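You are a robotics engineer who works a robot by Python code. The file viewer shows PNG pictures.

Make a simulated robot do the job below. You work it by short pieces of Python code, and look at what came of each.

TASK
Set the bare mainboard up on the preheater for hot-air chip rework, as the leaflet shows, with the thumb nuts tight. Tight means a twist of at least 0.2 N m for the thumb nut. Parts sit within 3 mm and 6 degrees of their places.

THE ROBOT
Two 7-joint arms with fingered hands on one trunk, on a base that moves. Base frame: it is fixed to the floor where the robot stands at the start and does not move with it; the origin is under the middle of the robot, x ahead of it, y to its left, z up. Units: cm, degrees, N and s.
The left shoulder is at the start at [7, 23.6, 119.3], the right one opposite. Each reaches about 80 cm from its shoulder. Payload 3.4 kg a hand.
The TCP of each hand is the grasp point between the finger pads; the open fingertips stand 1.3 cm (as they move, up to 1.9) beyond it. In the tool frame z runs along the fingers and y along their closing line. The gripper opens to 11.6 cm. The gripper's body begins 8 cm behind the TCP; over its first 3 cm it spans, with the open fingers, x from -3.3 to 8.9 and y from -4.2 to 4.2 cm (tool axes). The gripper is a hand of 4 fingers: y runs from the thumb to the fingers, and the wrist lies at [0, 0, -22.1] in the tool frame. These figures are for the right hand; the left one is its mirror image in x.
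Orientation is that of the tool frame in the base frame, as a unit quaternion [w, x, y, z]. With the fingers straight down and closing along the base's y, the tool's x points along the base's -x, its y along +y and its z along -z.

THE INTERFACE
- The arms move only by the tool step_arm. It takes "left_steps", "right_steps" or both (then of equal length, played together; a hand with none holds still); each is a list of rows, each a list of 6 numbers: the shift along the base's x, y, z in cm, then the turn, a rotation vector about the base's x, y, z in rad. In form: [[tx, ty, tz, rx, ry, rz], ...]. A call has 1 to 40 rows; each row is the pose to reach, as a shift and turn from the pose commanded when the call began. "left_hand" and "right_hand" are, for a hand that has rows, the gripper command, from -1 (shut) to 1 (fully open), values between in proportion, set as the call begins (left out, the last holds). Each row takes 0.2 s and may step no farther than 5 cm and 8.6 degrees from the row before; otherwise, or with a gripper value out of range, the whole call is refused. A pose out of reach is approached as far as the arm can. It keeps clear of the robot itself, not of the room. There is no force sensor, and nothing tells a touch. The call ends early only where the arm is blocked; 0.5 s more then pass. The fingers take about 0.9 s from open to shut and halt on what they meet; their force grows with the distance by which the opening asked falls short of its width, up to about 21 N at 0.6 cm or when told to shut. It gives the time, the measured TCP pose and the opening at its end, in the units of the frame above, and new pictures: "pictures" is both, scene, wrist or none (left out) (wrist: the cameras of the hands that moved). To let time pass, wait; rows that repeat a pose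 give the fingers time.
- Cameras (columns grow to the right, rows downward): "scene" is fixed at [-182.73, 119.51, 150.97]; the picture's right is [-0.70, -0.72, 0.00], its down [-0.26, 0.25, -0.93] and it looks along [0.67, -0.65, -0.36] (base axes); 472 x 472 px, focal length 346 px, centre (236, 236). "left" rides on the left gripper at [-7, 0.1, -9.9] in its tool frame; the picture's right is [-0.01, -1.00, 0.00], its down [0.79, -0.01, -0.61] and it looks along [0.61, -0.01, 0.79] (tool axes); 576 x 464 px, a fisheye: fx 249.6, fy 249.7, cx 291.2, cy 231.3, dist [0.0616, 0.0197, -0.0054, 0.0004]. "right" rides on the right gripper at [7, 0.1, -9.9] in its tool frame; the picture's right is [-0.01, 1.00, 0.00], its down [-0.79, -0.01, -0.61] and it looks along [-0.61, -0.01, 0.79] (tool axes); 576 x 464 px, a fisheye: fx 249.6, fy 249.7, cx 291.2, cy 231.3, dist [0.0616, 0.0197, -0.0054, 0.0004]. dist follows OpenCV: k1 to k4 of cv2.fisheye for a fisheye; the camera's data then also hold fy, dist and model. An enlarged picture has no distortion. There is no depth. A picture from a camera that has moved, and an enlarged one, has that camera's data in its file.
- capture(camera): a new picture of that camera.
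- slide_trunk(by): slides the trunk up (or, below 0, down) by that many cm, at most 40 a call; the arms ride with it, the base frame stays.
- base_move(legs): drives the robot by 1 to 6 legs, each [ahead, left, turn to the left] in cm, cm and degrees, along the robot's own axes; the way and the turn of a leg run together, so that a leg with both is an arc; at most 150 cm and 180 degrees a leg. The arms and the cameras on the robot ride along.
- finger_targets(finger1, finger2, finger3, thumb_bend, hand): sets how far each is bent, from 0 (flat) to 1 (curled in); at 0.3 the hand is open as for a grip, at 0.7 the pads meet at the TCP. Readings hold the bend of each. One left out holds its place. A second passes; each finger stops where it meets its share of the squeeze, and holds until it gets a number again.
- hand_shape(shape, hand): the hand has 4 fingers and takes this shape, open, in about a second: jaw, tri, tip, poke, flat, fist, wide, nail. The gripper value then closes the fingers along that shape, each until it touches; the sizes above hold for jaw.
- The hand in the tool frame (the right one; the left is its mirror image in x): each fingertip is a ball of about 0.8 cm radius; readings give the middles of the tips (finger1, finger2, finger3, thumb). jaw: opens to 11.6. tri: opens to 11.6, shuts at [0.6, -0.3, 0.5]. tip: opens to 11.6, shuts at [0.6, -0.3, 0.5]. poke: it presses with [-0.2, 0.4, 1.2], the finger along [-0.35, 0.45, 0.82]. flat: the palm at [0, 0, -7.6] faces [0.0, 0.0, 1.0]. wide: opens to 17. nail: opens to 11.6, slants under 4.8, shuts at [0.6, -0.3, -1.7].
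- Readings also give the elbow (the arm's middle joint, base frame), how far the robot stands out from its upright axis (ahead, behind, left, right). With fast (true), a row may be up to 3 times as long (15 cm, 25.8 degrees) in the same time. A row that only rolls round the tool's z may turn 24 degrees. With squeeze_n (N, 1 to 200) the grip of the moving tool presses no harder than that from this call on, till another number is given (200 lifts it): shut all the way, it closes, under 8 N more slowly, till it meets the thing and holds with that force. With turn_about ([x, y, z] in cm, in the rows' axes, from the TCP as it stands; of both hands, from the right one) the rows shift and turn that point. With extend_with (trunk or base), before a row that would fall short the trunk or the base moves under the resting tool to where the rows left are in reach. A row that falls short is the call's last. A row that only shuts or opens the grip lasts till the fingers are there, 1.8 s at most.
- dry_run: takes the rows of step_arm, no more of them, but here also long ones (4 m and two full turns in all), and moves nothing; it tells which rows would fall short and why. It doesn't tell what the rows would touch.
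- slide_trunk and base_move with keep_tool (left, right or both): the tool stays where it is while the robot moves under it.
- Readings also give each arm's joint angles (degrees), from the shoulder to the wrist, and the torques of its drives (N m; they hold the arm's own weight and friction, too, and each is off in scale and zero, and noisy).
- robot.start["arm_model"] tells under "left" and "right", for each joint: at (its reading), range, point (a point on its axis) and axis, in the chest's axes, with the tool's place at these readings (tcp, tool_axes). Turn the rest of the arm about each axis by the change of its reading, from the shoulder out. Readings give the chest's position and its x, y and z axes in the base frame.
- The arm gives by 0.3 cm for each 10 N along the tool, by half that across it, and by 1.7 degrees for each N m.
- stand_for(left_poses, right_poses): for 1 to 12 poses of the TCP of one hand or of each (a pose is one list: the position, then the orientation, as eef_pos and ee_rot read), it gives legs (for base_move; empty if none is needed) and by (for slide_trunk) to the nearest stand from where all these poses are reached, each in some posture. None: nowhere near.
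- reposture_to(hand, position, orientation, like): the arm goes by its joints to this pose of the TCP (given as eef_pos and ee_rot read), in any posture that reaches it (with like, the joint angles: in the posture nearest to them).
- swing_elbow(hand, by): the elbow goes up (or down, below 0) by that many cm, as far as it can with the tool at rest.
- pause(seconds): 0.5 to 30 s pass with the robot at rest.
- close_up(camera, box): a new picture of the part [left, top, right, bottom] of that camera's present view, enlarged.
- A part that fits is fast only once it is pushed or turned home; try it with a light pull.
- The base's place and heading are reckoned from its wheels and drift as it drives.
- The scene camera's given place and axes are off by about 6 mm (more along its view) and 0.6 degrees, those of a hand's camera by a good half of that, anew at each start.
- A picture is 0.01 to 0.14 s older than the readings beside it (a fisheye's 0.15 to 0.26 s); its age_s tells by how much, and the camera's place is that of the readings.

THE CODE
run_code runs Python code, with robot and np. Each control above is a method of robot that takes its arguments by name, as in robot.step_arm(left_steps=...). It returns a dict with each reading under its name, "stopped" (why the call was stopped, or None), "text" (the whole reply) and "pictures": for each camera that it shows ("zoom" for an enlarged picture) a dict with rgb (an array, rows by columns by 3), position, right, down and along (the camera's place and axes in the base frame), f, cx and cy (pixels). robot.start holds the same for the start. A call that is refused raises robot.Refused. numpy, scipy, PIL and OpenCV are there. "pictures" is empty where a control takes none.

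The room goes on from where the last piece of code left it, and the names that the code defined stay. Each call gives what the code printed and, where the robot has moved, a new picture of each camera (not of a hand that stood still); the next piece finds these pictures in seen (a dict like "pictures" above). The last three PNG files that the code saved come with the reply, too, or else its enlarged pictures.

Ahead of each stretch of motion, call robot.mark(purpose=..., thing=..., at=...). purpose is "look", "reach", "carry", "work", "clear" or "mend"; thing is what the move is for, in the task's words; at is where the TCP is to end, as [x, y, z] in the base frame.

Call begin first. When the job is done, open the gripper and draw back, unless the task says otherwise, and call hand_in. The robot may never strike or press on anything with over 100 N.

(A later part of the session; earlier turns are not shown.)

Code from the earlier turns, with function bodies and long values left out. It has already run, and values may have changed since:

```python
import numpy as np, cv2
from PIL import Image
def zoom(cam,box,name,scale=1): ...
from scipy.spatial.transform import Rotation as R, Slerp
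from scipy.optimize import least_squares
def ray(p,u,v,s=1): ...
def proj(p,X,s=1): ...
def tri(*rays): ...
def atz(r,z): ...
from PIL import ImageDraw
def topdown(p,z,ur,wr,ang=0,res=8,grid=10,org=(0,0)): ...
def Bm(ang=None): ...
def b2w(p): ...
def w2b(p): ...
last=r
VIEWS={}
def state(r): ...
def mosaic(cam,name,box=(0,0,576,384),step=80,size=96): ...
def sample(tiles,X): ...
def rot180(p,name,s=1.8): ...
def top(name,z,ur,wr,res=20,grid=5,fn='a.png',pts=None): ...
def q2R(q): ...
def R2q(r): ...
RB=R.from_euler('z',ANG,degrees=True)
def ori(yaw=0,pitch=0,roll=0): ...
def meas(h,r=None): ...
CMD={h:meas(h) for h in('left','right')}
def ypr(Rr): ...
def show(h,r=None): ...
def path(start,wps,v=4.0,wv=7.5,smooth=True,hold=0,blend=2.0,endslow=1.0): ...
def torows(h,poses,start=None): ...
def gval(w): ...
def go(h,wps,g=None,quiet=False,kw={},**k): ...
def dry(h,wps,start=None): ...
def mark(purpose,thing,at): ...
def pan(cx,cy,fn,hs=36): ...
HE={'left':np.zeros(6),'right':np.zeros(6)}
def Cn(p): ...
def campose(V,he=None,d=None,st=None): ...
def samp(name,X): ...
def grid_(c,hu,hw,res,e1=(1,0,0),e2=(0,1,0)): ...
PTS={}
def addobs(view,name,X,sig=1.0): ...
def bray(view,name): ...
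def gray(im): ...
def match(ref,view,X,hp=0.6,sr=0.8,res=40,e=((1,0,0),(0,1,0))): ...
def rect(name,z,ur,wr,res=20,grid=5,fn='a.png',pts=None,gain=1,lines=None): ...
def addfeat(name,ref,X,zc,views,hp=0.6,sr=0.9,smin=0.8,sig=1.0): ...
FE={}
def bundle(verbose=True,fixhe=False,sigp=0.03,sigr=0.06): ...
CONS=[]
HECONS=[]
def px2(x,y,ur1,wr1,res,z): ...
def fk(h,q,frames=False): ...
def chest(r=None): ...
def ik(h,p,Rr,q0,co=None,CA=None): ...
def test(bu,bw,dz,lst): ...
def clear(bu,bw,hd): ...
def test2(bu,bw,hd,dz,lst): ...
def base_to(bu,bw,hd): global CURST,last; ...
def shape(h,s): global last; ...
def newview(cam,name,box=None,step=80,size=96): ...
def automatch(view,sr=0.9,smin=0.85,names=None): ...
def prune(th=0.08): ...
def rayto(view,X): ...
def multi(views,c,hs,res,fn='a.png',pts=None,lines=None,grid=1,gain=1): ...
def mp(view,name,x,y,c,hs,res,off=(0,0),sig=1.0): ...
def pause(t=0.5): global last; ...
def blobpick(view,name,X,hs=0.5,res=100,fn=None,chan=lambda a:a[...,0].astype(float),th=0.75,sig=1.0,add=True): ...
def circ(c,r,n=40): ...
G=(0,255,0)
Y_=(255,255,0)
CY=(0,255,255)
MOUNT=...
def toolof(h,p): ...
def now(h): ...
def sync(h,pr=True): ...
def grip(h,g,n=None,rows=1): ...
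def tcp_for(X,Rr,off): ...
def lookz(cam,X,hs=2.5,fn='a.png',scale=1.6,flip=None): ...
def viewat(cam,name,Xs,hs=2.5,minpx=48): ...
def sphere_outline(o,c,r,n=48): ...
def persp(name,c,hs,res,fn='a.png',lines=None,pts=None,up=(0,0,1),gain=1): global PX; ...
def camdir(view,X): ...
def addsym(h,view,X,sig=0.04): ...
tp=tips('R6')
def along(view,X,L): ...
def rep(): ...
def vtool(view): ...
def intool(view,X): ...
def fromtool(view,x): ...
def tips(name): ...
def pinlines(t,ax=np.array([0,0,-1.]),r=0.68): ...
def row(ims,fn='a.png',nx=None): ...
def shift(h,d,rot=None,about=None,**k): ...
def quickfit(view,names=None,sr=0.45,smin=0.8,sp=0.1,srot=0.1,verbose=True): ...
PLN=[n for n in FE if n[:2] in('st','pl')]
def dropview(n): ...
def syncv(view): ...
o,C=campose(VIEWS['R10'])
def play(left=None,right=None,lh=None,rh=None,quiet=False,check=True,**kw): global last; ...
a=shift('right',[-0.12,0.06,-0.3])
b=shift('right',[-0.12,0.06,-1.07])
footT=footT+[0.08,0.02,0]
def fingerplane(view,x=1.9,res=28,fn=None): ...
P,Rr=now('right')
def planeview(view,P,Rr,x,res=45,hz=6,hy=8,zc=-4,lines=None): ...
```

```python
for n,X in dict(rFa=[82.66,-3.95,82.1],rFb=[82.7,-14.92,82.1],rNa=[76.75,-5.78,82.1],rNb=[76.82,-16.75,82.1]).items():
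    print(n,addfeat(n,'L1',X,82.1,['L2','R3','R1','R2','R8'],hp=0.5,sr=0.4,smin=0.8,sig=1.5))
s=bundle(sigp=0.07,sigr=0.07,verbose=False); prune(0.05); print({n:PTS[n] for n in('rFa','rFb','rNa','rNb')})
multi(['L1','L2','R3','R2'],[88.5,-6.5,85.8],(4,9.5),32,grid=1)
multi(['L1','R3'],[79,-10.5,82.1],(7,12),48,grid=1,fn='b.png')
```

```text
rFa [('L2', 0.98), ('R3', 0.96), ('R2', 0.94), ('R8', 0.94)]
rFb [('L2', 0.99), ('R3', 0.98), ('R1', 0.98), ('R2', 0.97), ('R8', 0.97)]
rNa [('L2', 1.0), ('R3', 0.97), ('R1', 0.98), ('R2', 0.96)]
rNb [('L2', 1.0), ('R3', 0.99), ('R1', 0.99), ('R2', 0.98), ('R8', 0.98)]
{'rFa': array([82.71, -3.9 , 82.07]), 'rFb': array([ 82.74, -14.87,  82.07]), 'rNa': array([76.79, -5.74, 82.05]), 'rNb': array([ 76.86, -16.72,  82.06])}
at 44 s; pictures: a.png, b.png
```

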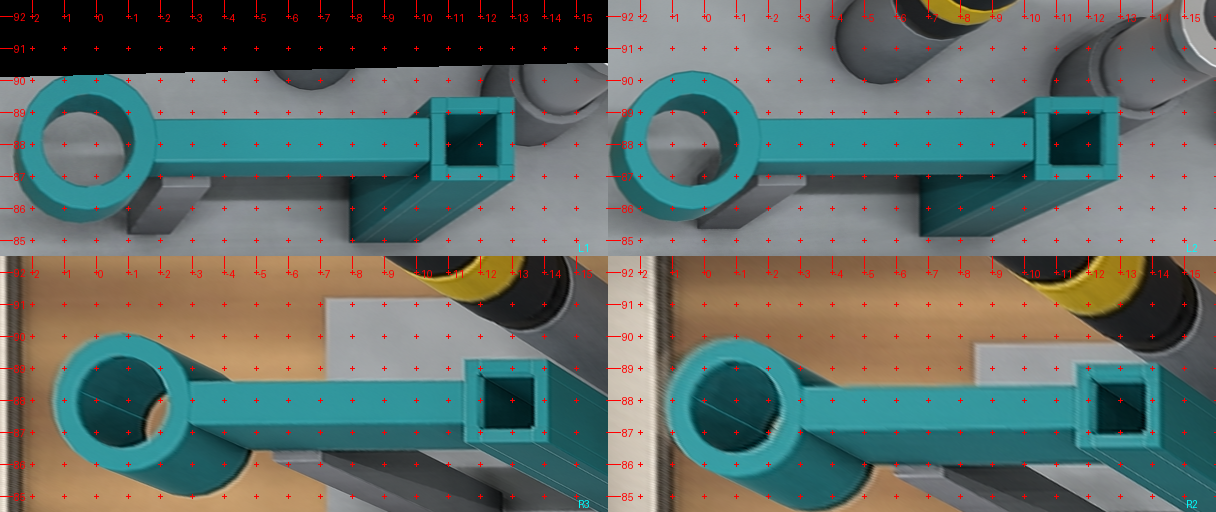

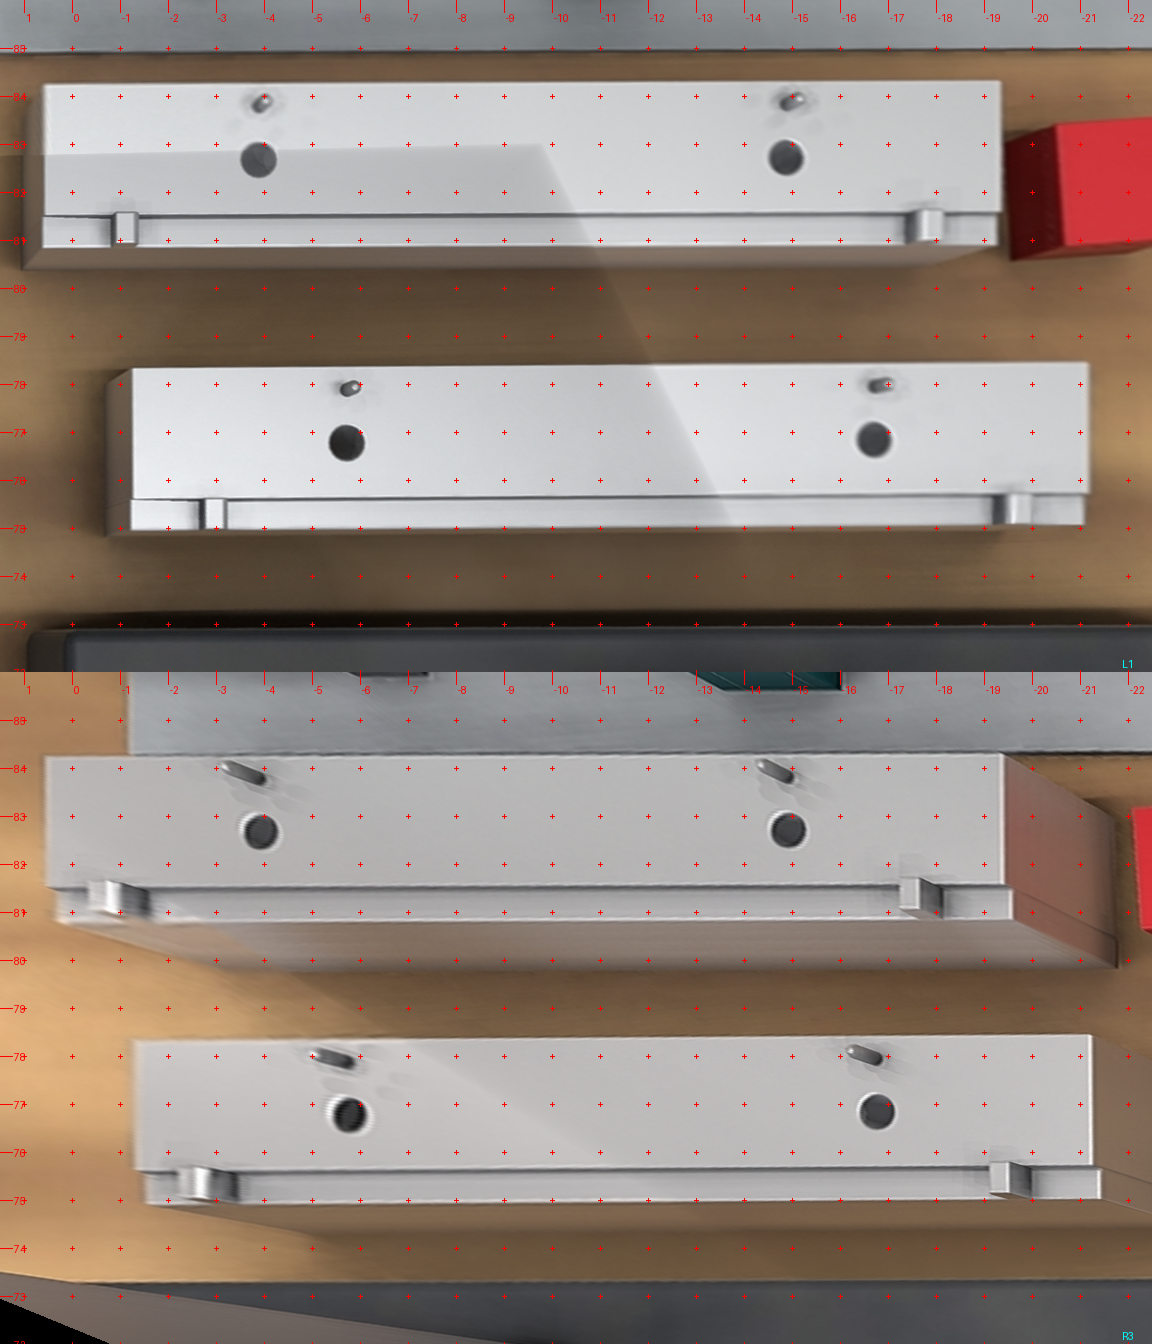

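```python
def fingers(h,**k):
    global last
    last=robot.finger_targets(hand=h,**k); print(h,last[h+'_fingertips'],last[h+'_bend'],last[h+'_gripper_width'],last['stopped']); return last
sync('left')
p0=CMD['right'][0]; O=ori(90)
pr=path(CMD['right'],[(p0+[0,0,5],O),([57,-12,94],O),([63,-30,95],O),([64,-44,95],O)],v=4.5,blend=3)
hovL=np.array([81.3,-8.0,88.0]); OL=ori(90.2)
pl=path(CMD['left'],[([76,5,104],ori(50)),(hovL+[0,1,8],OL),(hovL,OL)],v=4.0,blend=4)
print(len(pr),len(pl))
mark('reach','far rail',hovL-[0,0,5.8])
r=play(left=pl,right=pr,lh=gval(6.0))
fingers('left',finger1=0.659,finger2=0.659,finger3=0.475,thumb_bend=0.475)
P,Rr=now('left'); tp=P+Rr.apply(last['left_fingertips'])
viewat('left','L4',[PTS['rFa'],PTS['rFb'],PTS['rNa'],PTS['rNb'],tp[0],tp[3],tp[1],tp[2],PTS['pl0'],PTS['pl1'],PTS['sFL'],PTS['mat3']])
quickfit('L4',['rFa','rFb','rNa','rNb','mat3']+PLN,sr=0.6,sp=0.2,srot=0.2)
o,C=campose(VIEWS['L4']); print(vtool('L4')[0],tips('L4'))
persp('L4',[82.5,-8,85],(6,7),75,lines=[(sphere_outline(o,t,0.8),CY) for t in tips('L4')]+[(circ(PTS[n],0.36),G) for n in('rFa','rFb','rNa','rNb')],gain=1.3)
```

```text
sync left [ 66.43  15.28 109.86] [ 6.13 -0.12 -0.  ] d [-0.02  0.21  0.02] [ 0.07 -0.02 -0.05] vs reading [ 0.06  0.11 -0.05]
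13 16
left hand would fall short: row 9, 10, 11, 12, 13, 14, 15, 16 (row 9: joint 1, 2 at its end (1 is at the shoulder); short by 1.0 cm and 2.0 degrees; another posture of the arm reaches the last pose; with extend_with the robot looks for a place from which the rows are in reach)
left fingertips at the last pose, as now bent (base frame): [[64.5, 38.0, 87.6], [66.7, 34.9, 87.5], [77.4, 42.6, 87.6], [75.2, 45.7, 87.6]]
right fingertips at the last pose, as now bent (base frame): [[76.6, -1.8, 94.5], [74.6, 1.4, 94.5], [78.2, 3.9, 94.5], [80.6, 1.0, 94.5]]
Traceback (most recent call last):
  File "code48", line 12, in <module>
    r=play(left=pl,right=pr,lh=gval(6.0))
  File "code42", line 15, in play
    if 'every row is in reach' not in t: print(t); raise RuntimeError('not in reach; nothing moved')
                                                   ^^^^^^^^^^^^^^^^^^^^^^^^^^^^^^^^^^^^^^^^^^^^^^^^^
RuntimeError: not in reach; nothing moved
at 44 s; pictures: scene
```

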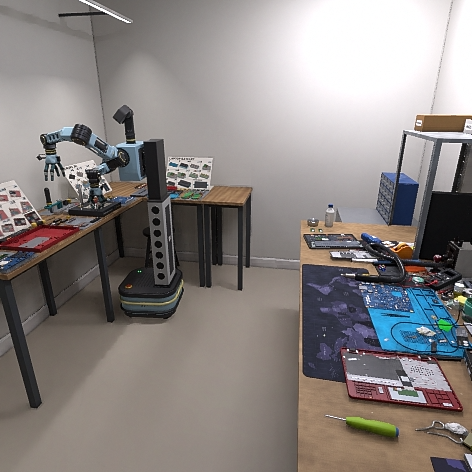

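```python
q0=np.array(last['left_joint angles']); co,CA=chest()
for like in([75,20,-60,65,-110,90,30],[100,30,-40,65,-70,100,30],[60,20,-70,65,-130,85,30]):
    q1,e=ik('left',[79,-3,102],ori(90),like); print(q1.round(0),round(e,2),'elbow',co+CA@fk('left',q1,True)[2][3])
    print([ (co+CA@fk('left',q0+(q1-q0)*t)[0]).round(0).tolist() for t in np.linspace(0,1,9)])
    q=q1
    for n,p,y in[('grasp',[81.3,-8,82.2],90),('lift',[81.3,-8,92],90),('mid',[74,0,92],150),('L',[58.4,0,92],180),('Ld',[58.4,0,86.5],180),('near',[79.5,-11,82.2],90),('R',[58.4,-23.7,92],0)]:
        q,e=ik('left',p,ori(y),q); print('  ',n,q.round(0),round(e,2),(co+CA@fk('left',q,True)[2][3]).round(0))
```

```text
[  78.   23.  -63.   78. -107.  109.   43.] 0.0 elbow [ 55.95  14.86 115.24]
[[66.0, 15.0, 110.0], [65.0, 23.0, 110.0], [64.0, 28.0, 108.0], [64.0, 28.0, 103.0], [66.0, 25.0, 99.0], [70.0, 19.0, 96.0], [74.0, 11.0, 96.0], [77.0, 4.0, 98.0], [79.0, -3.0, 102.0]]
   grasp [  64.    9.  -73.   55. -118.   85.   37.] 0.0 [ 56.   8. 108.]
   lift [  71.   12.  -69.   65. -113.   96.   41.] 0.0 [ 57.  10. 112.]
   mid [  58.   33.  -58.   95. -116.  104.  105.] 0.0 [ 51.  19. 108.]
   L [  42.   51.  -53.  134. -113.  106.  153.] 0.0 [ 43.  25. 107.]
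   Ld [  37.   52.  -58.  130. -122.   99.  150.] 0.0 [ 41.  25. 105.]
   near [  62.    8.  -73.   60. -120.   87.   42.] 0.0 [ 56.   8. 108.]
   R [  69.    5.  -84.  106. -109.  100.    2.] 0.0 [ 57.   6. 110.]
[ 84.  25. -73.  78. -98. 103.  45.] 0.0 elbow [ 55.84  15.81 117.88]
[[66.0, 15.0, 110.0], [65.0, 23.0, 110.0], [64.0, 27.0, 108.0], [64.0, 27.0, 103.0], [67.0, 24.0, 99.0], [71.0, 17.0, 97.0], [74.0, 10.0, 97.0], [77.0, 3.0, 99.0], [79.0, -3.0, 102.0]]
   grasp [  69.   10.  -83.   55. -109.   81.   39.] 0.0 [ 56.   9. 110.]
   lift [  77.   14.  -79.   65. -105.   91.   43.] 0.0 [ 57.  11. 114.]
   mid [  70.   37.  -73.   95. -106.   95.  108.] 0.0 [ 52.  21. 112.]
   L [  61.   57.  -72.  134. -106.   96.  157.] 0.0 [ 44.  27. 112.]
   Ld [  55.   56.  -77.  130. -115.   89.  156.] 0.0 [ 43.  27. 110.]
   near [  68.    9.  -84.   60. -110.   82.   45.] 0.0 [ 56.   8. 110.]
   R [  77.    6.  -90.  106. -103.   93.    4.] 0.0 [ 58.   7. 113.]
[  74.   21.  -57.   78. -112.  112.   42.] 0.0 elbow [ 55.98  14.08 113.77]
[[66.0, 15.0, 110.0], [65.0, 23.0, 110.0], [64.0, 28.0, 108.0], [64.0, 29.0, 103.0], [66.0, 26.0, 99.0], [70.0, 20.0, 96.0], [74.0, 12.0, 96.0], [77.0, 4.0, 98.0], [79.0, -3.0, 102.0]]
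   grasp [  61.    8.  -68.   55. -123.   87.   36.] 0.0 [ 55.   8. 107.]
   lift [  68.   11.  -64.   65. -119.   99.   40.] 0.0 [ 57.   9. 111.]
   mid [  52.   29.  -50.   95. -123.  109.  102.] 0.0 [ 51.  18. 106.]
   L [  33.   46.  -44.  134. -118.  113.  150.] 0.0 [ 42.  23. 104.]
   Ld [  28.   47.  -48.  130. -126.  105.  147.] 0.0 [ 40.  24. 103.]
   near [  59.    7.  -67.   60. -126.   89.   41.] 0.0 [ 55.   7. 106.]
   R [  64.    5.  -80.  106. -113.  103.    1.] 0.0 [ 56.   6. 108.]
at 44 s; pictures: none, as the robot has not moved
```

```python
mark('clear','second red support pin',[64,-44,95])
r=play(right=pr)
def repost(h,p,Rr,like):
    global last
    last=robot.reposture_to(hand=h,position=[float(x) for x in b2w(p)],orientation=R2q(RB*Rr),like=[float(x) for x in like])
    CMD[h]=(np.array(p,float),Rr); show(h); sync(h)
mark('reach','far rail',hovL-[0,0,5.8])
repost('left',[80,-4,101],OL,[82,23,-70,76,-101,104,44])
r=go('left',[(hovL+[0,0.5,5],OL),(hovL,OL)],g=gval(5.0),v=3.5)
fingers('left',finger1=0.659,finger2=0.659,finger3=0.475,thumb_bend=0.475)
P,Rr=now('left'); tp=P+Rr.apply(last['left_fingertips'])
viewat('left','L4',[PTS['rFa'],PTS['rFb'],PTS['rNa'],PTS['rNb'],tp[0],tp[3],tp[1],tp[2],PTS['pl0'],PTS['pl1'],PTS['sFL'],PTS['mat3']])
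quickfit('L4',['rFa','rFb','rNa','rNb','mat3']+PLN,sr=0.6,sp=0.2,srot=0.2)
o,C=campose(VIEWS['L4']); print(vtool('L4')[0],tips('L4'))
persp('L4',[82.5,-8,85],(6,7),75,lines=[(sphere_outline(o,t,0.8),CY) for t in tips('L4')]+[(circ(PTS[n],0.36),G) for n in('rFa','rFb','rNa','rNb')],gain=1.3)
```

```text
t=47.9 right: p=[ 63.84 -44.15  94.96] ypr=[89.93  0.2   0.11] dcmd=[-0.16 -0.15 -0.04] drot=[ 0.2   0.11 -0.07] w=3.6 q=[68.9, 80.8, -74.2, 134.7, -95.7, 88.6, 59.8] tq=[6.72, 2.09, 5.1, 0.35, -0.02, -0.15, -0.06] stop=None
t=51.2 left: p=[ 80.12  -4.09 100.96] ypr=[90.24  0.2   0.1 ] dcmd=[ 0.12 -0.09 -0.04] drot=[0.2  0.11 0.04] w=11.6 q=[81.6, 22.1, -70.8, 74.4, -102.1, 103.2, 43.6] tq=[14.44, 1.77, 5.14, 1.48, -0.08, 0.1, -0.05] stop=None
sync left [ 80.13  -4.01 100.84] [90.17  0.09  0.17] d [ 0.13 -0.01 -0.16] [ 0.09  0.17 -0.03] vs reading [ 0.01  0.08 -0.12]
t=53.7 left: p=[81.06 -7.88 88.2 ] ypr=[90.09 -0.31 -0.16] dcmd=[-0.24  0.12  0.2 ] drot=[-0.31 -0.16 -0.11] w=4.95 q=[71.7, 14.3, -77.7, 64.7, -109.2, 88.7, 42.6] tq=[14.01, 1.19, 4.72, 2.04, -0.06, 0.09, -0.06] stop=None
left [[-1.85, 1.71, 0.53], [1.9, 1.77, 0.52], [1.9, -4.06, 0.42], [-1.79, -4.09, 0.56]] [0.64, 0.64, 0.47, 0.47] 4.32 None
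L4 matched 11
L4 d [ 0.07  0.01  0.11 -0.22 -0.13  0.07] inliers 10 / 11 rms 0.025
[81.19 -8.02 88.26] [[79.48 -6.18 87.71]
 [79.43 -9.93 87.75]
 [85.26 -9.91 87.86]
 [85.28 -6.22 87.69]]
at 55 s; pictures: scene, right, left, a.png
```

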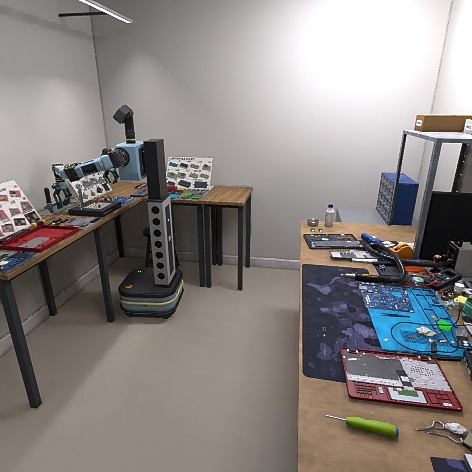

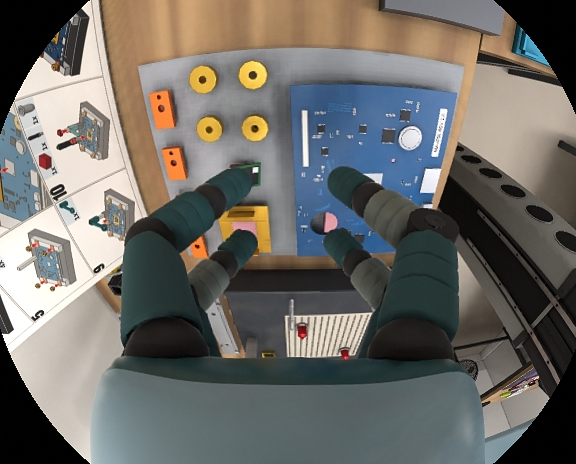

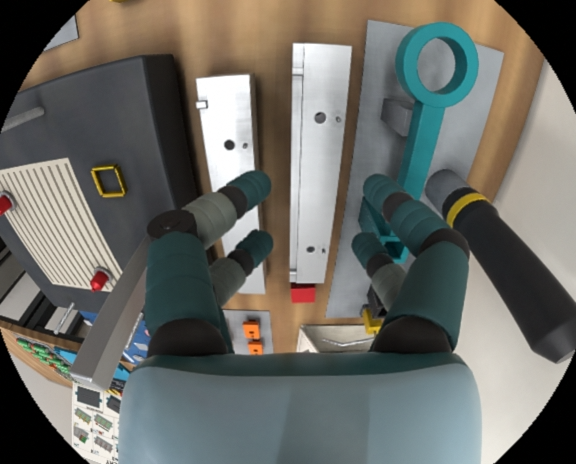

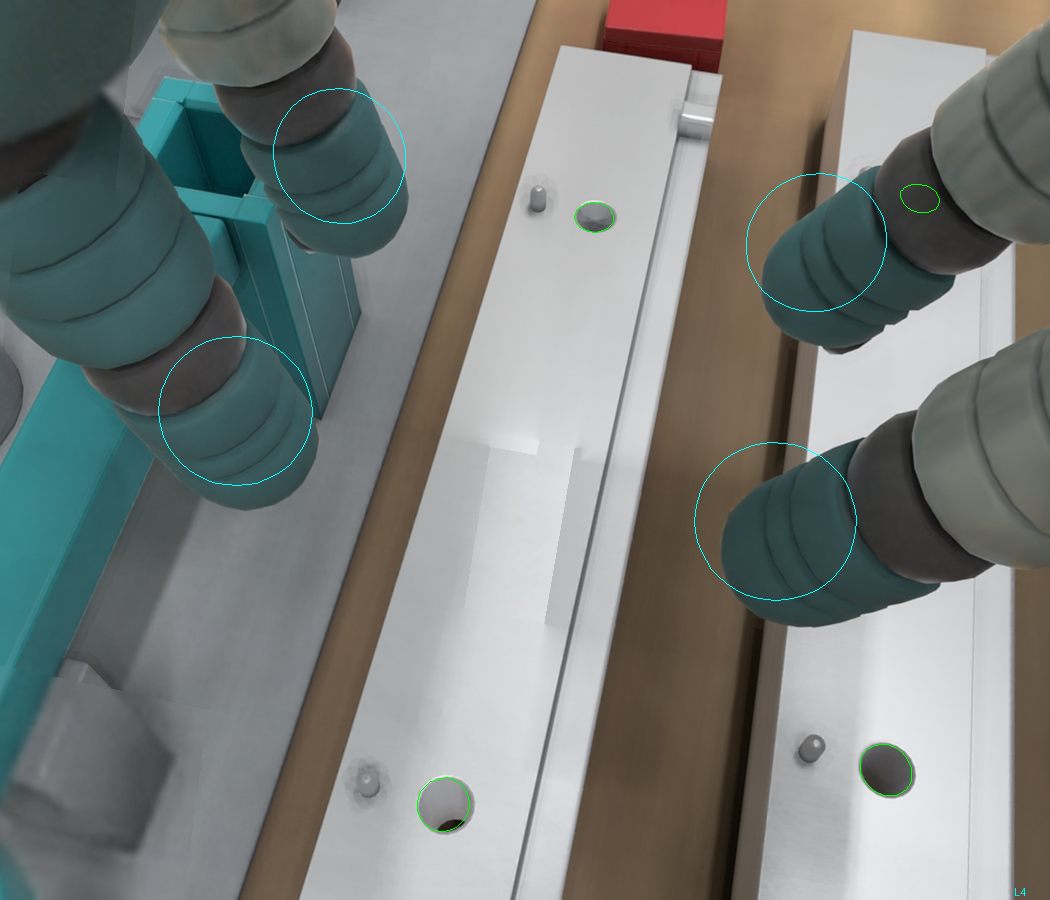

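```python
def tipfit(view,i,show_=False):
    V=VIEWS[view]; h=V['cam']; t=np.array(V['st'][h+'_fingertips'][i]); c=fromtool(view,t); o,C=campose(V); P,Rr=vtool(view)
    ax=Rr.apply([0,-np.sign(t[1])*(np.interp(abs(t[1]),[0.8,2.8,4.6,6.6],[3.5,2.1,0.8,-1.0])),4.3]); d=(c-o)/np.linalg.norm(c-o)
    e1=ax-d*(ax@d); e1/=np.linalg.norm(e1); e2=np.cross(e1,d); res=100
    a=samp(view,grid_(c,1.5,1.5,res,-e1,e2)).astype(np.float32); a=cv2.GaussianBlur(a,(0,0),1.0)
    teal=(a[...,1]+a[...,2]-2*a[...,0])/(a.sum(-1)+30); pts=[]
    for ang in np.radians(np.arange(-80,81,8)):
        rr=np.arange(0.35,1.45,0.01); x=150+np.sin(ang)*rr*res-0.5; y=150+np.cos(ang)*rr*res-0.5
        v=cv2.remap(teal,x.astype(np.float32)[None],y.astype(np.float32)[None],cv2.INTER_LINEAR)[0]
        th=(np.median(v[:15])+np.median(v[-12:]))/2
        if np.median(v[:15])-np.median(v[-12:])<0.1: continue
        k=np.argmax(v<th); pts.append([np.cos(ang)*rr[k],-np.sin(ang)*rr[k]])
    if len(pts)<14: return None
    pts=np.array(pts); f=least_squares(lambda x:np.r_[np.linalg.norm(pts-x[:2],axis=1)-x[2],(x[2]-0.8)*1.0],[0,0,0.8],loss='soft_l1',f_scale=0.01)
    X=c+f.x[0]*e1+f.x[1]*e2
    return dict(view=view,h=h,t=t,dc=camdir(view,X),r=f.x[2],off=Rr.inv().apply(X-c),rms=np.sqrt(np.mean(f.fun**2)))
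newview('right','R13',(200,60,440,300))
quickfit('R13',[n for n in FE if n[:2] in('bd','be','ma','cl')],sr=0.4)
TF=[]
for v in('R1','R5','R10','R13','L1','L2','L4'):
    for i in range(4):
        f=tipfit(v,i)
        if f: print(v,i,f['t'],'off',f['off'],'r %.2f rms %.3f'%(f['r'],f['rms'])); TF.append(f)
Image.fromarray(VIEWS['R13']['full']['rgb']).resize((144,116)).save('a.png')
```

```text
R13 matched 20
R13 d [ 0.1  -0.01  0.03 -0.02 -0.06 -0.01] inliers 19 / 20 rms 0.011
R1 0 [1.93 6.58 0.51] off [ 0.21 -0.15  0.2 ] r 0.72 rms 0.112
R1 1 [-1.87  6.58  0.52] off [ 0.22 -0.07  0.24] r 0.79 rms 0.018
R1 2 [-1.89 -6.61  0.5 ] off [0.2  0.12 0.25] r 0.82 rms 0.013
R1 3 [ 1.91 -6.58  0.49] off [0.14 0.13 0.16] r 0.80 rms 0.021
R5 0 [1.91 2.73 0.45] off [ 0.22 -0.01  0.12] r 0.76 rms 0.016
R5 2 [-1.9  -2.75  0.54] off [ 0.25 -0.03  0.22] r 0.80 rms 0.014
R5 3 [ 1.88 -2.78  0.39] off [0.23 0.1  0.15] r 0.77 rms 0.013
R10 0 [1.87 2.63 0.53] off [ 0.21 -0.08  0.13] r 0.79 rms 0.011
R10 1 [-1.95  2.6   0.52] off [0.31 0.02 0.27] r 0.81 rms 0.019
R10 2 [-1.87 -2.63  0.49] off [0.26 0.08 0.25] r 0.80 rms 0.015
R10 3 [ 1.95 -2.61  0.58] off [0.13 0.05 0.08] r 0.78 rms 0.009
R13 2 [-1.92 -2.71  0.42] off [0.28 0.11 0.29] r 0.83 rms 0.020
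R13 3 [ 1.89 -2.68  0.42] off [0.18 0.18 0.14] r 0.79 rms 0.092
L1 0 [-1.91  6.51  0.52] off [-0.13 -0.02  0.08] r 0.76 rms 0.024
L1 1 [1.89 6.54 0.47] off [-0.28 -0.09  0.32] r 0.65 rms 0.051
L1 2 [ 1.93 -6.58  0.5 ] off [-0.19  0.11  0.25] r 0.85 rms 0.057
L1 3 [-1.92 -6.55  0.46] off [-0.1   0.18  0.17] r 0.79 rms 0.126
L2 0 [-1.91  6.51  0.52] off [-0.11 -0.02  0.07] r 0.80 rms 0.023
L2 1 [1.89 6.54 0.47] off [-0.28 -0.1   0.32] r 0.65 rms 0.049
L2 2 [ 1.93 -6.58  0.5 ] off [-0.19  0.1   0.24] r 0.84 rms 0.055
L2 3 [-1.92 -6.55  0.46] off [-0.1   0.17  0.17] r 0.79 rms 0.123
L4 0 [-1.85  1.71  0.53] off [-0.23  0.26  0.09] r 0.75 rms 0.014
L4 1 [1.9  1.77 0.52] off [-0.31  0.24  0.25] r 0.78 rms 0.009
L4 3 [-1.79 -4.09  0.56] off [-0.07  0.07  0.07] r 0.91 rms 0.113
at 55 s; pictures: a.png
```

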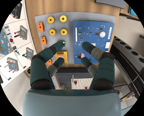

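```python
def addtip(f,sig=0.08):
    h=f['h']; dc=f['dc']/np.linalg.norm(f['dc']); t=f['t']; a=np.cross(dc,[0.3,0.9,0.1]);a/=np.linalg.norm(a);b=np.cross(dc,a)
    tc=MOUNT[h][1].inv().apply(t-MOUNT[h][0])
    HECONS.append(lambda he:np.array([[*a],[*b]])@R.from_rotvec(he[h][3:]).inv().apply(tc-he[h][:3])/sig)
for f in TF:
    if f['rms']<0.03 and f['view']!='L2': addtip(f)
s=bundle(sigp=0.07,sigr=0.08); rep(); print(s.cost,{n:PTS[n] for n in('rFa','rFb','rNa','rNb')})
print(vtool('L4')[0],ypr(vtool('L4')[1]),tips('L4'))
for v,i in(('L4',0),('L4',1),('R10',0),('R10',1),('L1',0)): print(tipfit(v,i)['off'])
```

```text
left  [-0.17 -0.11 -0.57 -0.3  -0.01 -0.24] +- [0.04 0.05 0.07 0.09 0.08 0.08]
right [ 0.02  0.03 -0.15 -0.2  -0.05 -0.07] +- [0.02 0.03 0.05 0.07 0.07 0.06]
stand 0 [0.12 0.02 0.03]
L1 51 rms 0.011 [-0.04 -0.06 -0.09  0.1   0.09  0.02]
L2 39 rms 0.010 [ 0.07  0.15 -0.01  0.04 -0.05 -0.03]
L4 10 rms 0.019 [-0.07 -0.03  0.06 -0.04 -0.01  0.01]
R1 55 rms 0.010 [ 0.05  0.07 -0.04  0.01  0.14 -0.04]
R10 1 rms 0.001 [-0.06  0.    0.    0.    0.01  0.01]
R11 13 rms 0.005 [-0.01 -0.01  0.02 -0.01  0.02 -0.06]
R12 3 rms 0.006 [-0.02 -0.11 -0.01 -0.03 -0.   -0.01]
R13 19 rms 0.007 [ 0.08 -0.02  0.01 -0.02 -0.04 -0.01]
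R2 20 rms 0.006 [-0.02 -0.03  0.02  0.04  0.15 -0.02]
R3 10 rms 0.011 [ 0.07  0.09  0.04  0.04 -0.06  0.01]
R4 13 rms 0.006 [-0.11  0.1   0.13  0.18 -0.4  -0.85]
R5 13 rms 0.004 [-0.02  0.04 -0.04 -0.01  0.01  0.04]
R6 6 rms 0.005 [-0.06  0.01  0.2   0.14 -0.13  0.08]
R7 3 rms 0.007 [-0.08  0.01 -0.1  -0.03  0.01  0.07]
R8 16 rms 0.008 [-0.02 -0.09  0.01 -0.02  0.01  0.01]
R9 10 rms 0.008 [ 0.07 -0.03  0.05  0.04 -0.02 -0.  ]
worst [(('L4', 'stb10'), np.float64(0.06)), (('L1', 'stb10'), np.float64(0.03)), (('R1', 'sta0'), np.float64(0.03)), (('L1', 'rFb'), np.float64(0.03)), (('L1', 'mat2'), np.float64(0.03))]
{'sFL': array([63.89, -1.28, 89.07]), 'sNL': array([52.92, -1.31, 89.07]), 'sFR': array([ 63.96, -23.62,  89.08]), 'sNR': array([ 53.  , -23.65,  89.07]), 'ring1': array([ 62.45, -16.95,  84.87]), 'ring2': array([54.44, -7.99, 84.87]), 'pl0': array([64.88, -5.02, 84.5 ]), 'pl1': array([ 64.86, -19.92,  84.5 ]), 'pl2': array([51.97, -4.97, 84.49]), 'pinA': array([ 61.64, -58.05,  82.25]), 'pinB': array([ 60.39, -64.23,  82.25]), 'mat0': array([ 78.4 , -27.91,  80.21]), 'mat1': array([ 78.45, -52.26,  80.2 ]), 'mat2': array([ 46.67, -52.34,  80.18]), 'bd4': array([ 61.14, -39.85,  81.79])}
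plate 14.893433860391804 12.913404072200413 studs 10.95817249962276 22.341139171449118
45.3191399104241 {'rFa': array([82.7 , -3.9 , 82.51]), 'rFb': array([ 82.72, -14.85,  82.49]), 'rNa': array([76.79, -5.75, 82.48]), 'rNb': array([ 76.84, -16.7 ,  82.49])}
[81.02 -8.02 88.18] [90.1  -0.29 -0.04] [[79.3  -6.18 87.64]
 [79.25 -9.93 87.67]
 [85.08 -9.92 87.78]
 [85.1  -6.23 87.62]]
[-0.04  0.12  0.  ]
[-0.07  0.1   0.05]
[-0.   -0.04  0.01]
[0.08 0.03 0.06]
[ 0.07 -0.01 -0.03]
at 55 s; pictures: none, as the robot has not moved
```

```python
def distcon(a,b,L,sig=0.02):
    CONS.append(lambda P,ns:np.array([(np.linalg.norm(P[ns.index(a)]-P[ns.index(b)])-L)/sig]))
for a,b in(('sFR','sNR'),('sFL','sNL'),('rFa','rFb')): distcon(a,b,11.0)
s=bundle(sigp=0.07,sigr=0.08,verbose=False); print(HE); rep(); print(s.cost,{n:PTS[n] for n in('rFa','rFb','rNa','rNb')})
syncv('L4')
fingers('left',finger1=0.682,finger2=0.682)
P,Rr=now('left'); tp=P+Rr.apply(last['left_fingertips'])
viewat('left','t',[PTS['rFa'],PTS['rFb'],PTS['rNa'],tp[0],tp[3],tp[1],tp[2]]); quickfit('t',['rFa','rFb','rNa','rNb','mat3'],sr=0.5)
print(tips('t'),[(lambda f:f and (f['off'],round(f['rms'],3)))(tipfit('t',i)) for i in range(4)])
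rect('t',PTS['rFa'][2],(72,90),(-20,2),45,grid=1); dropview('t')
```

```text
{'left': array([-0.17, -0.12, -0.6 , -0.01,  0.  , -0.  ]), 'right': array([ 0.02,  0.03, -0.16, -0.  , -0.  , -0.  ])}
{'sFL': array([63.89, -1.26, 89.07]), 'sNL': array([52.9 , -1.29, 89.06]), 'sFR': array([ 63.96, -23.62,  89.07]), 'sNR': array([ 52.97, -23.65,  89.06]), 'ring1': array([ 62.44, -16.94,  84.86]), 'ring2': array([54.43, -7.97, 84.86]), 'pl0': array([64.88, -5.01, 84.49]), 'pl1': array([ 64.86, -19.92,  84.5 ]), 'pl2': array([51.96, -4.96, 84.48]), 'pinA': array([ 61.64, -58.06,  82.25]), 'pinB': array([ 60.38, -64.25,  82.25]), 'mat0': array([ 78.41, -27.91,  80.2 ]), 'mat1': array([ 78.46, -52.28,  80.19]), 'mat2': array([ 46.66, -52.35,  80.18]), 'bd4': array([ 61.14, -39.86,  81.79])}
plate 14.908470424569842 12.92522254430008 studs 10.989576647830827 22.365078298138105
47.12564044074165 {'rFa': array([82.71, -3.87, 82.49]), 'rFb': array([ 82.73, -14.86,  82.48]), 'rNa': array([76.8 , -5.73, 82.47]), 'rNb': array([ 76.85, -16.69,  82.48])}
sync left [81.03 -8.01 88.18] [90.11 -0.28 -0.05] d [-0.27 -0.01  0.18] [-0.28 -0.05 -0.09]
left [[-1.87, 1.07, 0.57], [1.93, 1.14, 0.48], [1.9, -4.06, 0.42], [-1.79, -4.09, 0.56]] [0.68, 0.68, 0.47, 0.47] 3.73 None
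t matched 3
t d [-0.04 -0.02  0.08 -0.03  0.01 -0.01] inliers 3 / 3 rms 0.005
[[79.97 -6.15 87.66]
 [79.9  -9.95 87.77]
 [85.1  -9.91 87.83]
 [85.13 -6.22 87.67]] [(array([ 0.04, -0.04, -0.02]), np.float64(0.007)), (array([-0.06, -0.08,  0.06]), np.float64(0.017)), (array([-0.12, -0.18,  0.03]), np.float64(0.004)), (array([-0.04, -0.16, -0.04]), np.float64(0.048))]
at 56 s; pictures: scene, left, a.png
```

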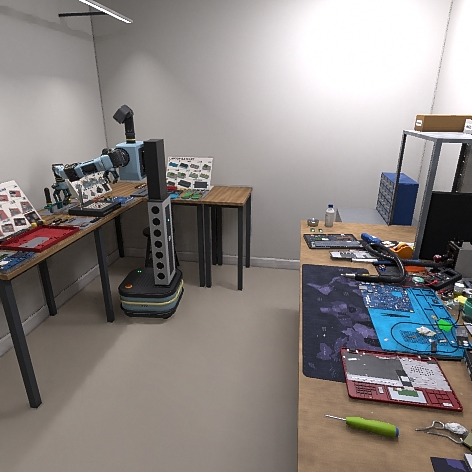

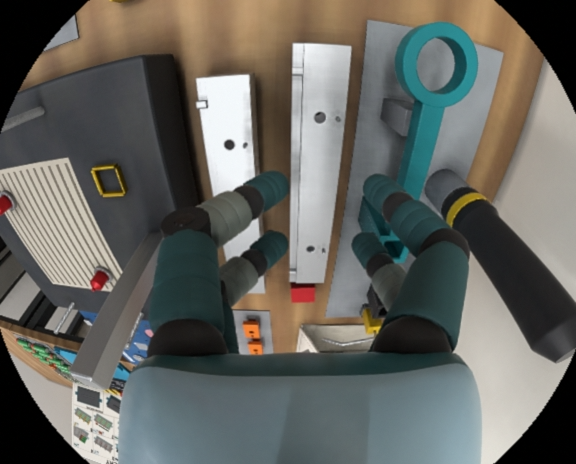

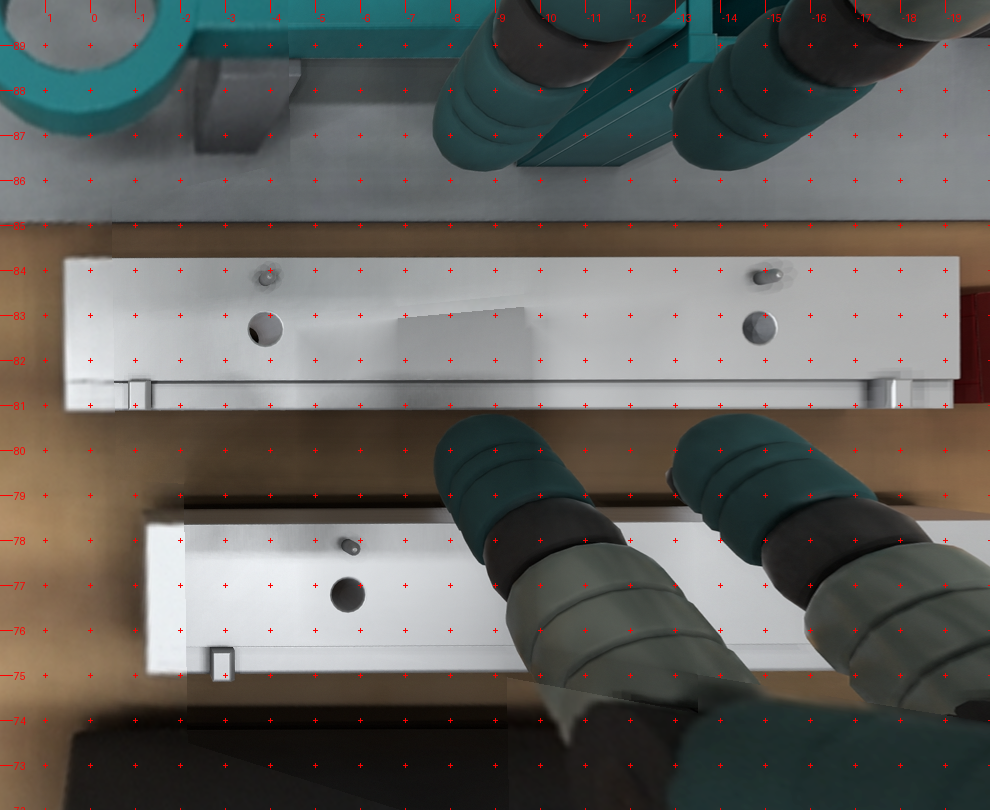

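```python
t=shift('left',[-0.02,0,-5.72])
r=go('left',[(t[0],ori(90.1))],v=1.5,endslow=2); pause()
P,Rr=now('left'); tp=P+Rr.apply(last['left_fingertips'])
viewat('left','L5',[PTS['rFa'],PTS['rFb'],PTS['rNa'],tp[0],tp[3],tp[1],tp[2],[88,-6,85],[88,-1,85],[82,0,82.4],PTS['pl0']]); quickfit('L5',['rFa','rFb','rNa','rNb','mat3','pl0','sta0','sta2','sta4'],sr=0.5)
print(tips('L5'))
persp('L5',[82.5,-7,83],(5,7),75,lines=[(circ(PTS[n],0.38),G) for n in('rFa','rFb','rNa','rNb')],gain=1.3)
```

```text
t=57.3 left: p=[81.22 -7.97 82.42] ypr=[90.19  0.31  0.16] dcmd=[ 0.21  0.04 -0.04] drot=[0.31 0.16 0.09] w=3.75 q=[67.6, 10.9, -80.3, 57.0, -111.4, 82.6, 39.6] tq=[13.87, 0.11, 4.23, 1.58, -0.2, -0.16, -0.09] stop=None
L5 matched 2
L5 d [0.03 0.06 0.05 0.01 0.   0.04] inliers 2 / 2 rms 0.009
[[80.07 -6.13 81.96]
 [80.01 -9.93 82.04]
 [85.21 -9.89 82.07]
 [85.23 -6.2  81.95]]
at 58 s; pictures: scene, left, a.png
```

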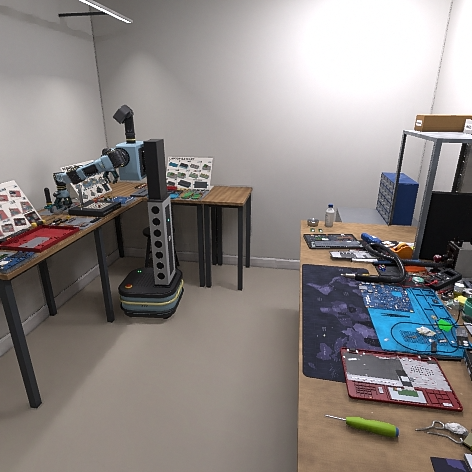

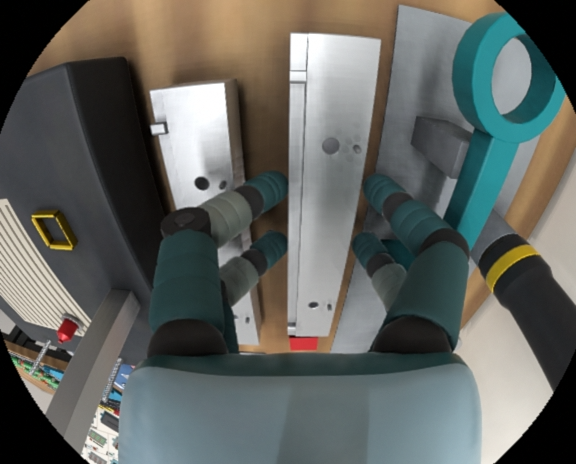

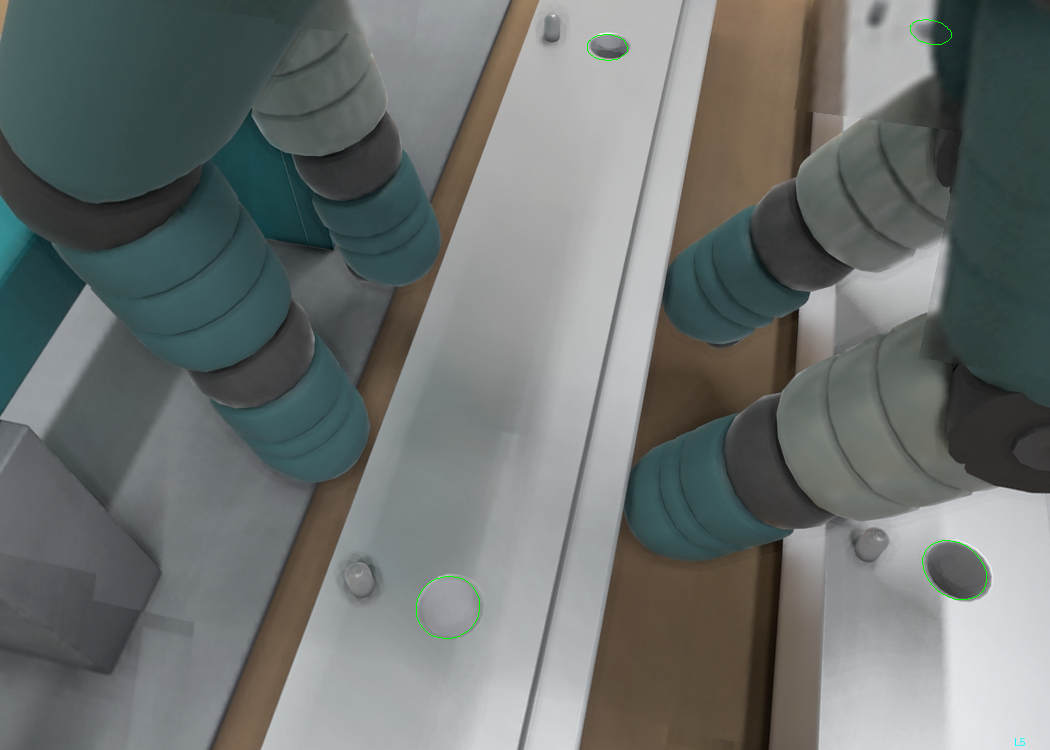

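```python
fingers('left',finger1=0.75,finger2=0.75,finger3=0.55,thumb_bend=0.55)
P,Rr=now('left'); tp=P+Rr.apply(last['left_fingertips'])
viewat('left','L6',[PTS['rFa'],PTS['rFb'],PTS['rNa'],tp[0],tp[3],[82,0,82.4],[82,-19,82.4],PTS['pl0']]); quickfit('L6',['rNa','rNb','pl0','sta0','sta2','sta4'],sr=0.5)
print(tips('L6'),[match('L5','L6',PTS[n],hp=0.5,sr=0.8) for n in('rFa','rFb')])
persp('L6',[82.5,-7,83],(5,7),65,lines=[(circ(PTS[n],0.38),G) for n in('rFa','rFb','rNa','rNb')],gain=1.3)
```

```text
left [[-1.91, 1.07, 0.36], [1.85, 1.05, 0.38], [1.91, -3.67, 0.49], [-1.88, -3.41, 0.46]] [0.69, 0.69, 0.51, 0.53] 2.96 None
L6 matched 1
L6 d [ 0.01  0.02 -0.02  0.01 -0.   -0.  ] inliers 1 / 1 rms 0.001
[[80.09 -6.14 82.11]
 [80.11 -9.9  82.07]
 [84.83 -9.96 81.95]
 [84.57 -6.17 81.99]] [(array([82.64, -3.92, 82.49]), 0.9700944423675537), (array([ 82.77, -14.84,  82.48]), 0.9956592917442322)]
at 59 s; pictures: scene, left, a.png
```

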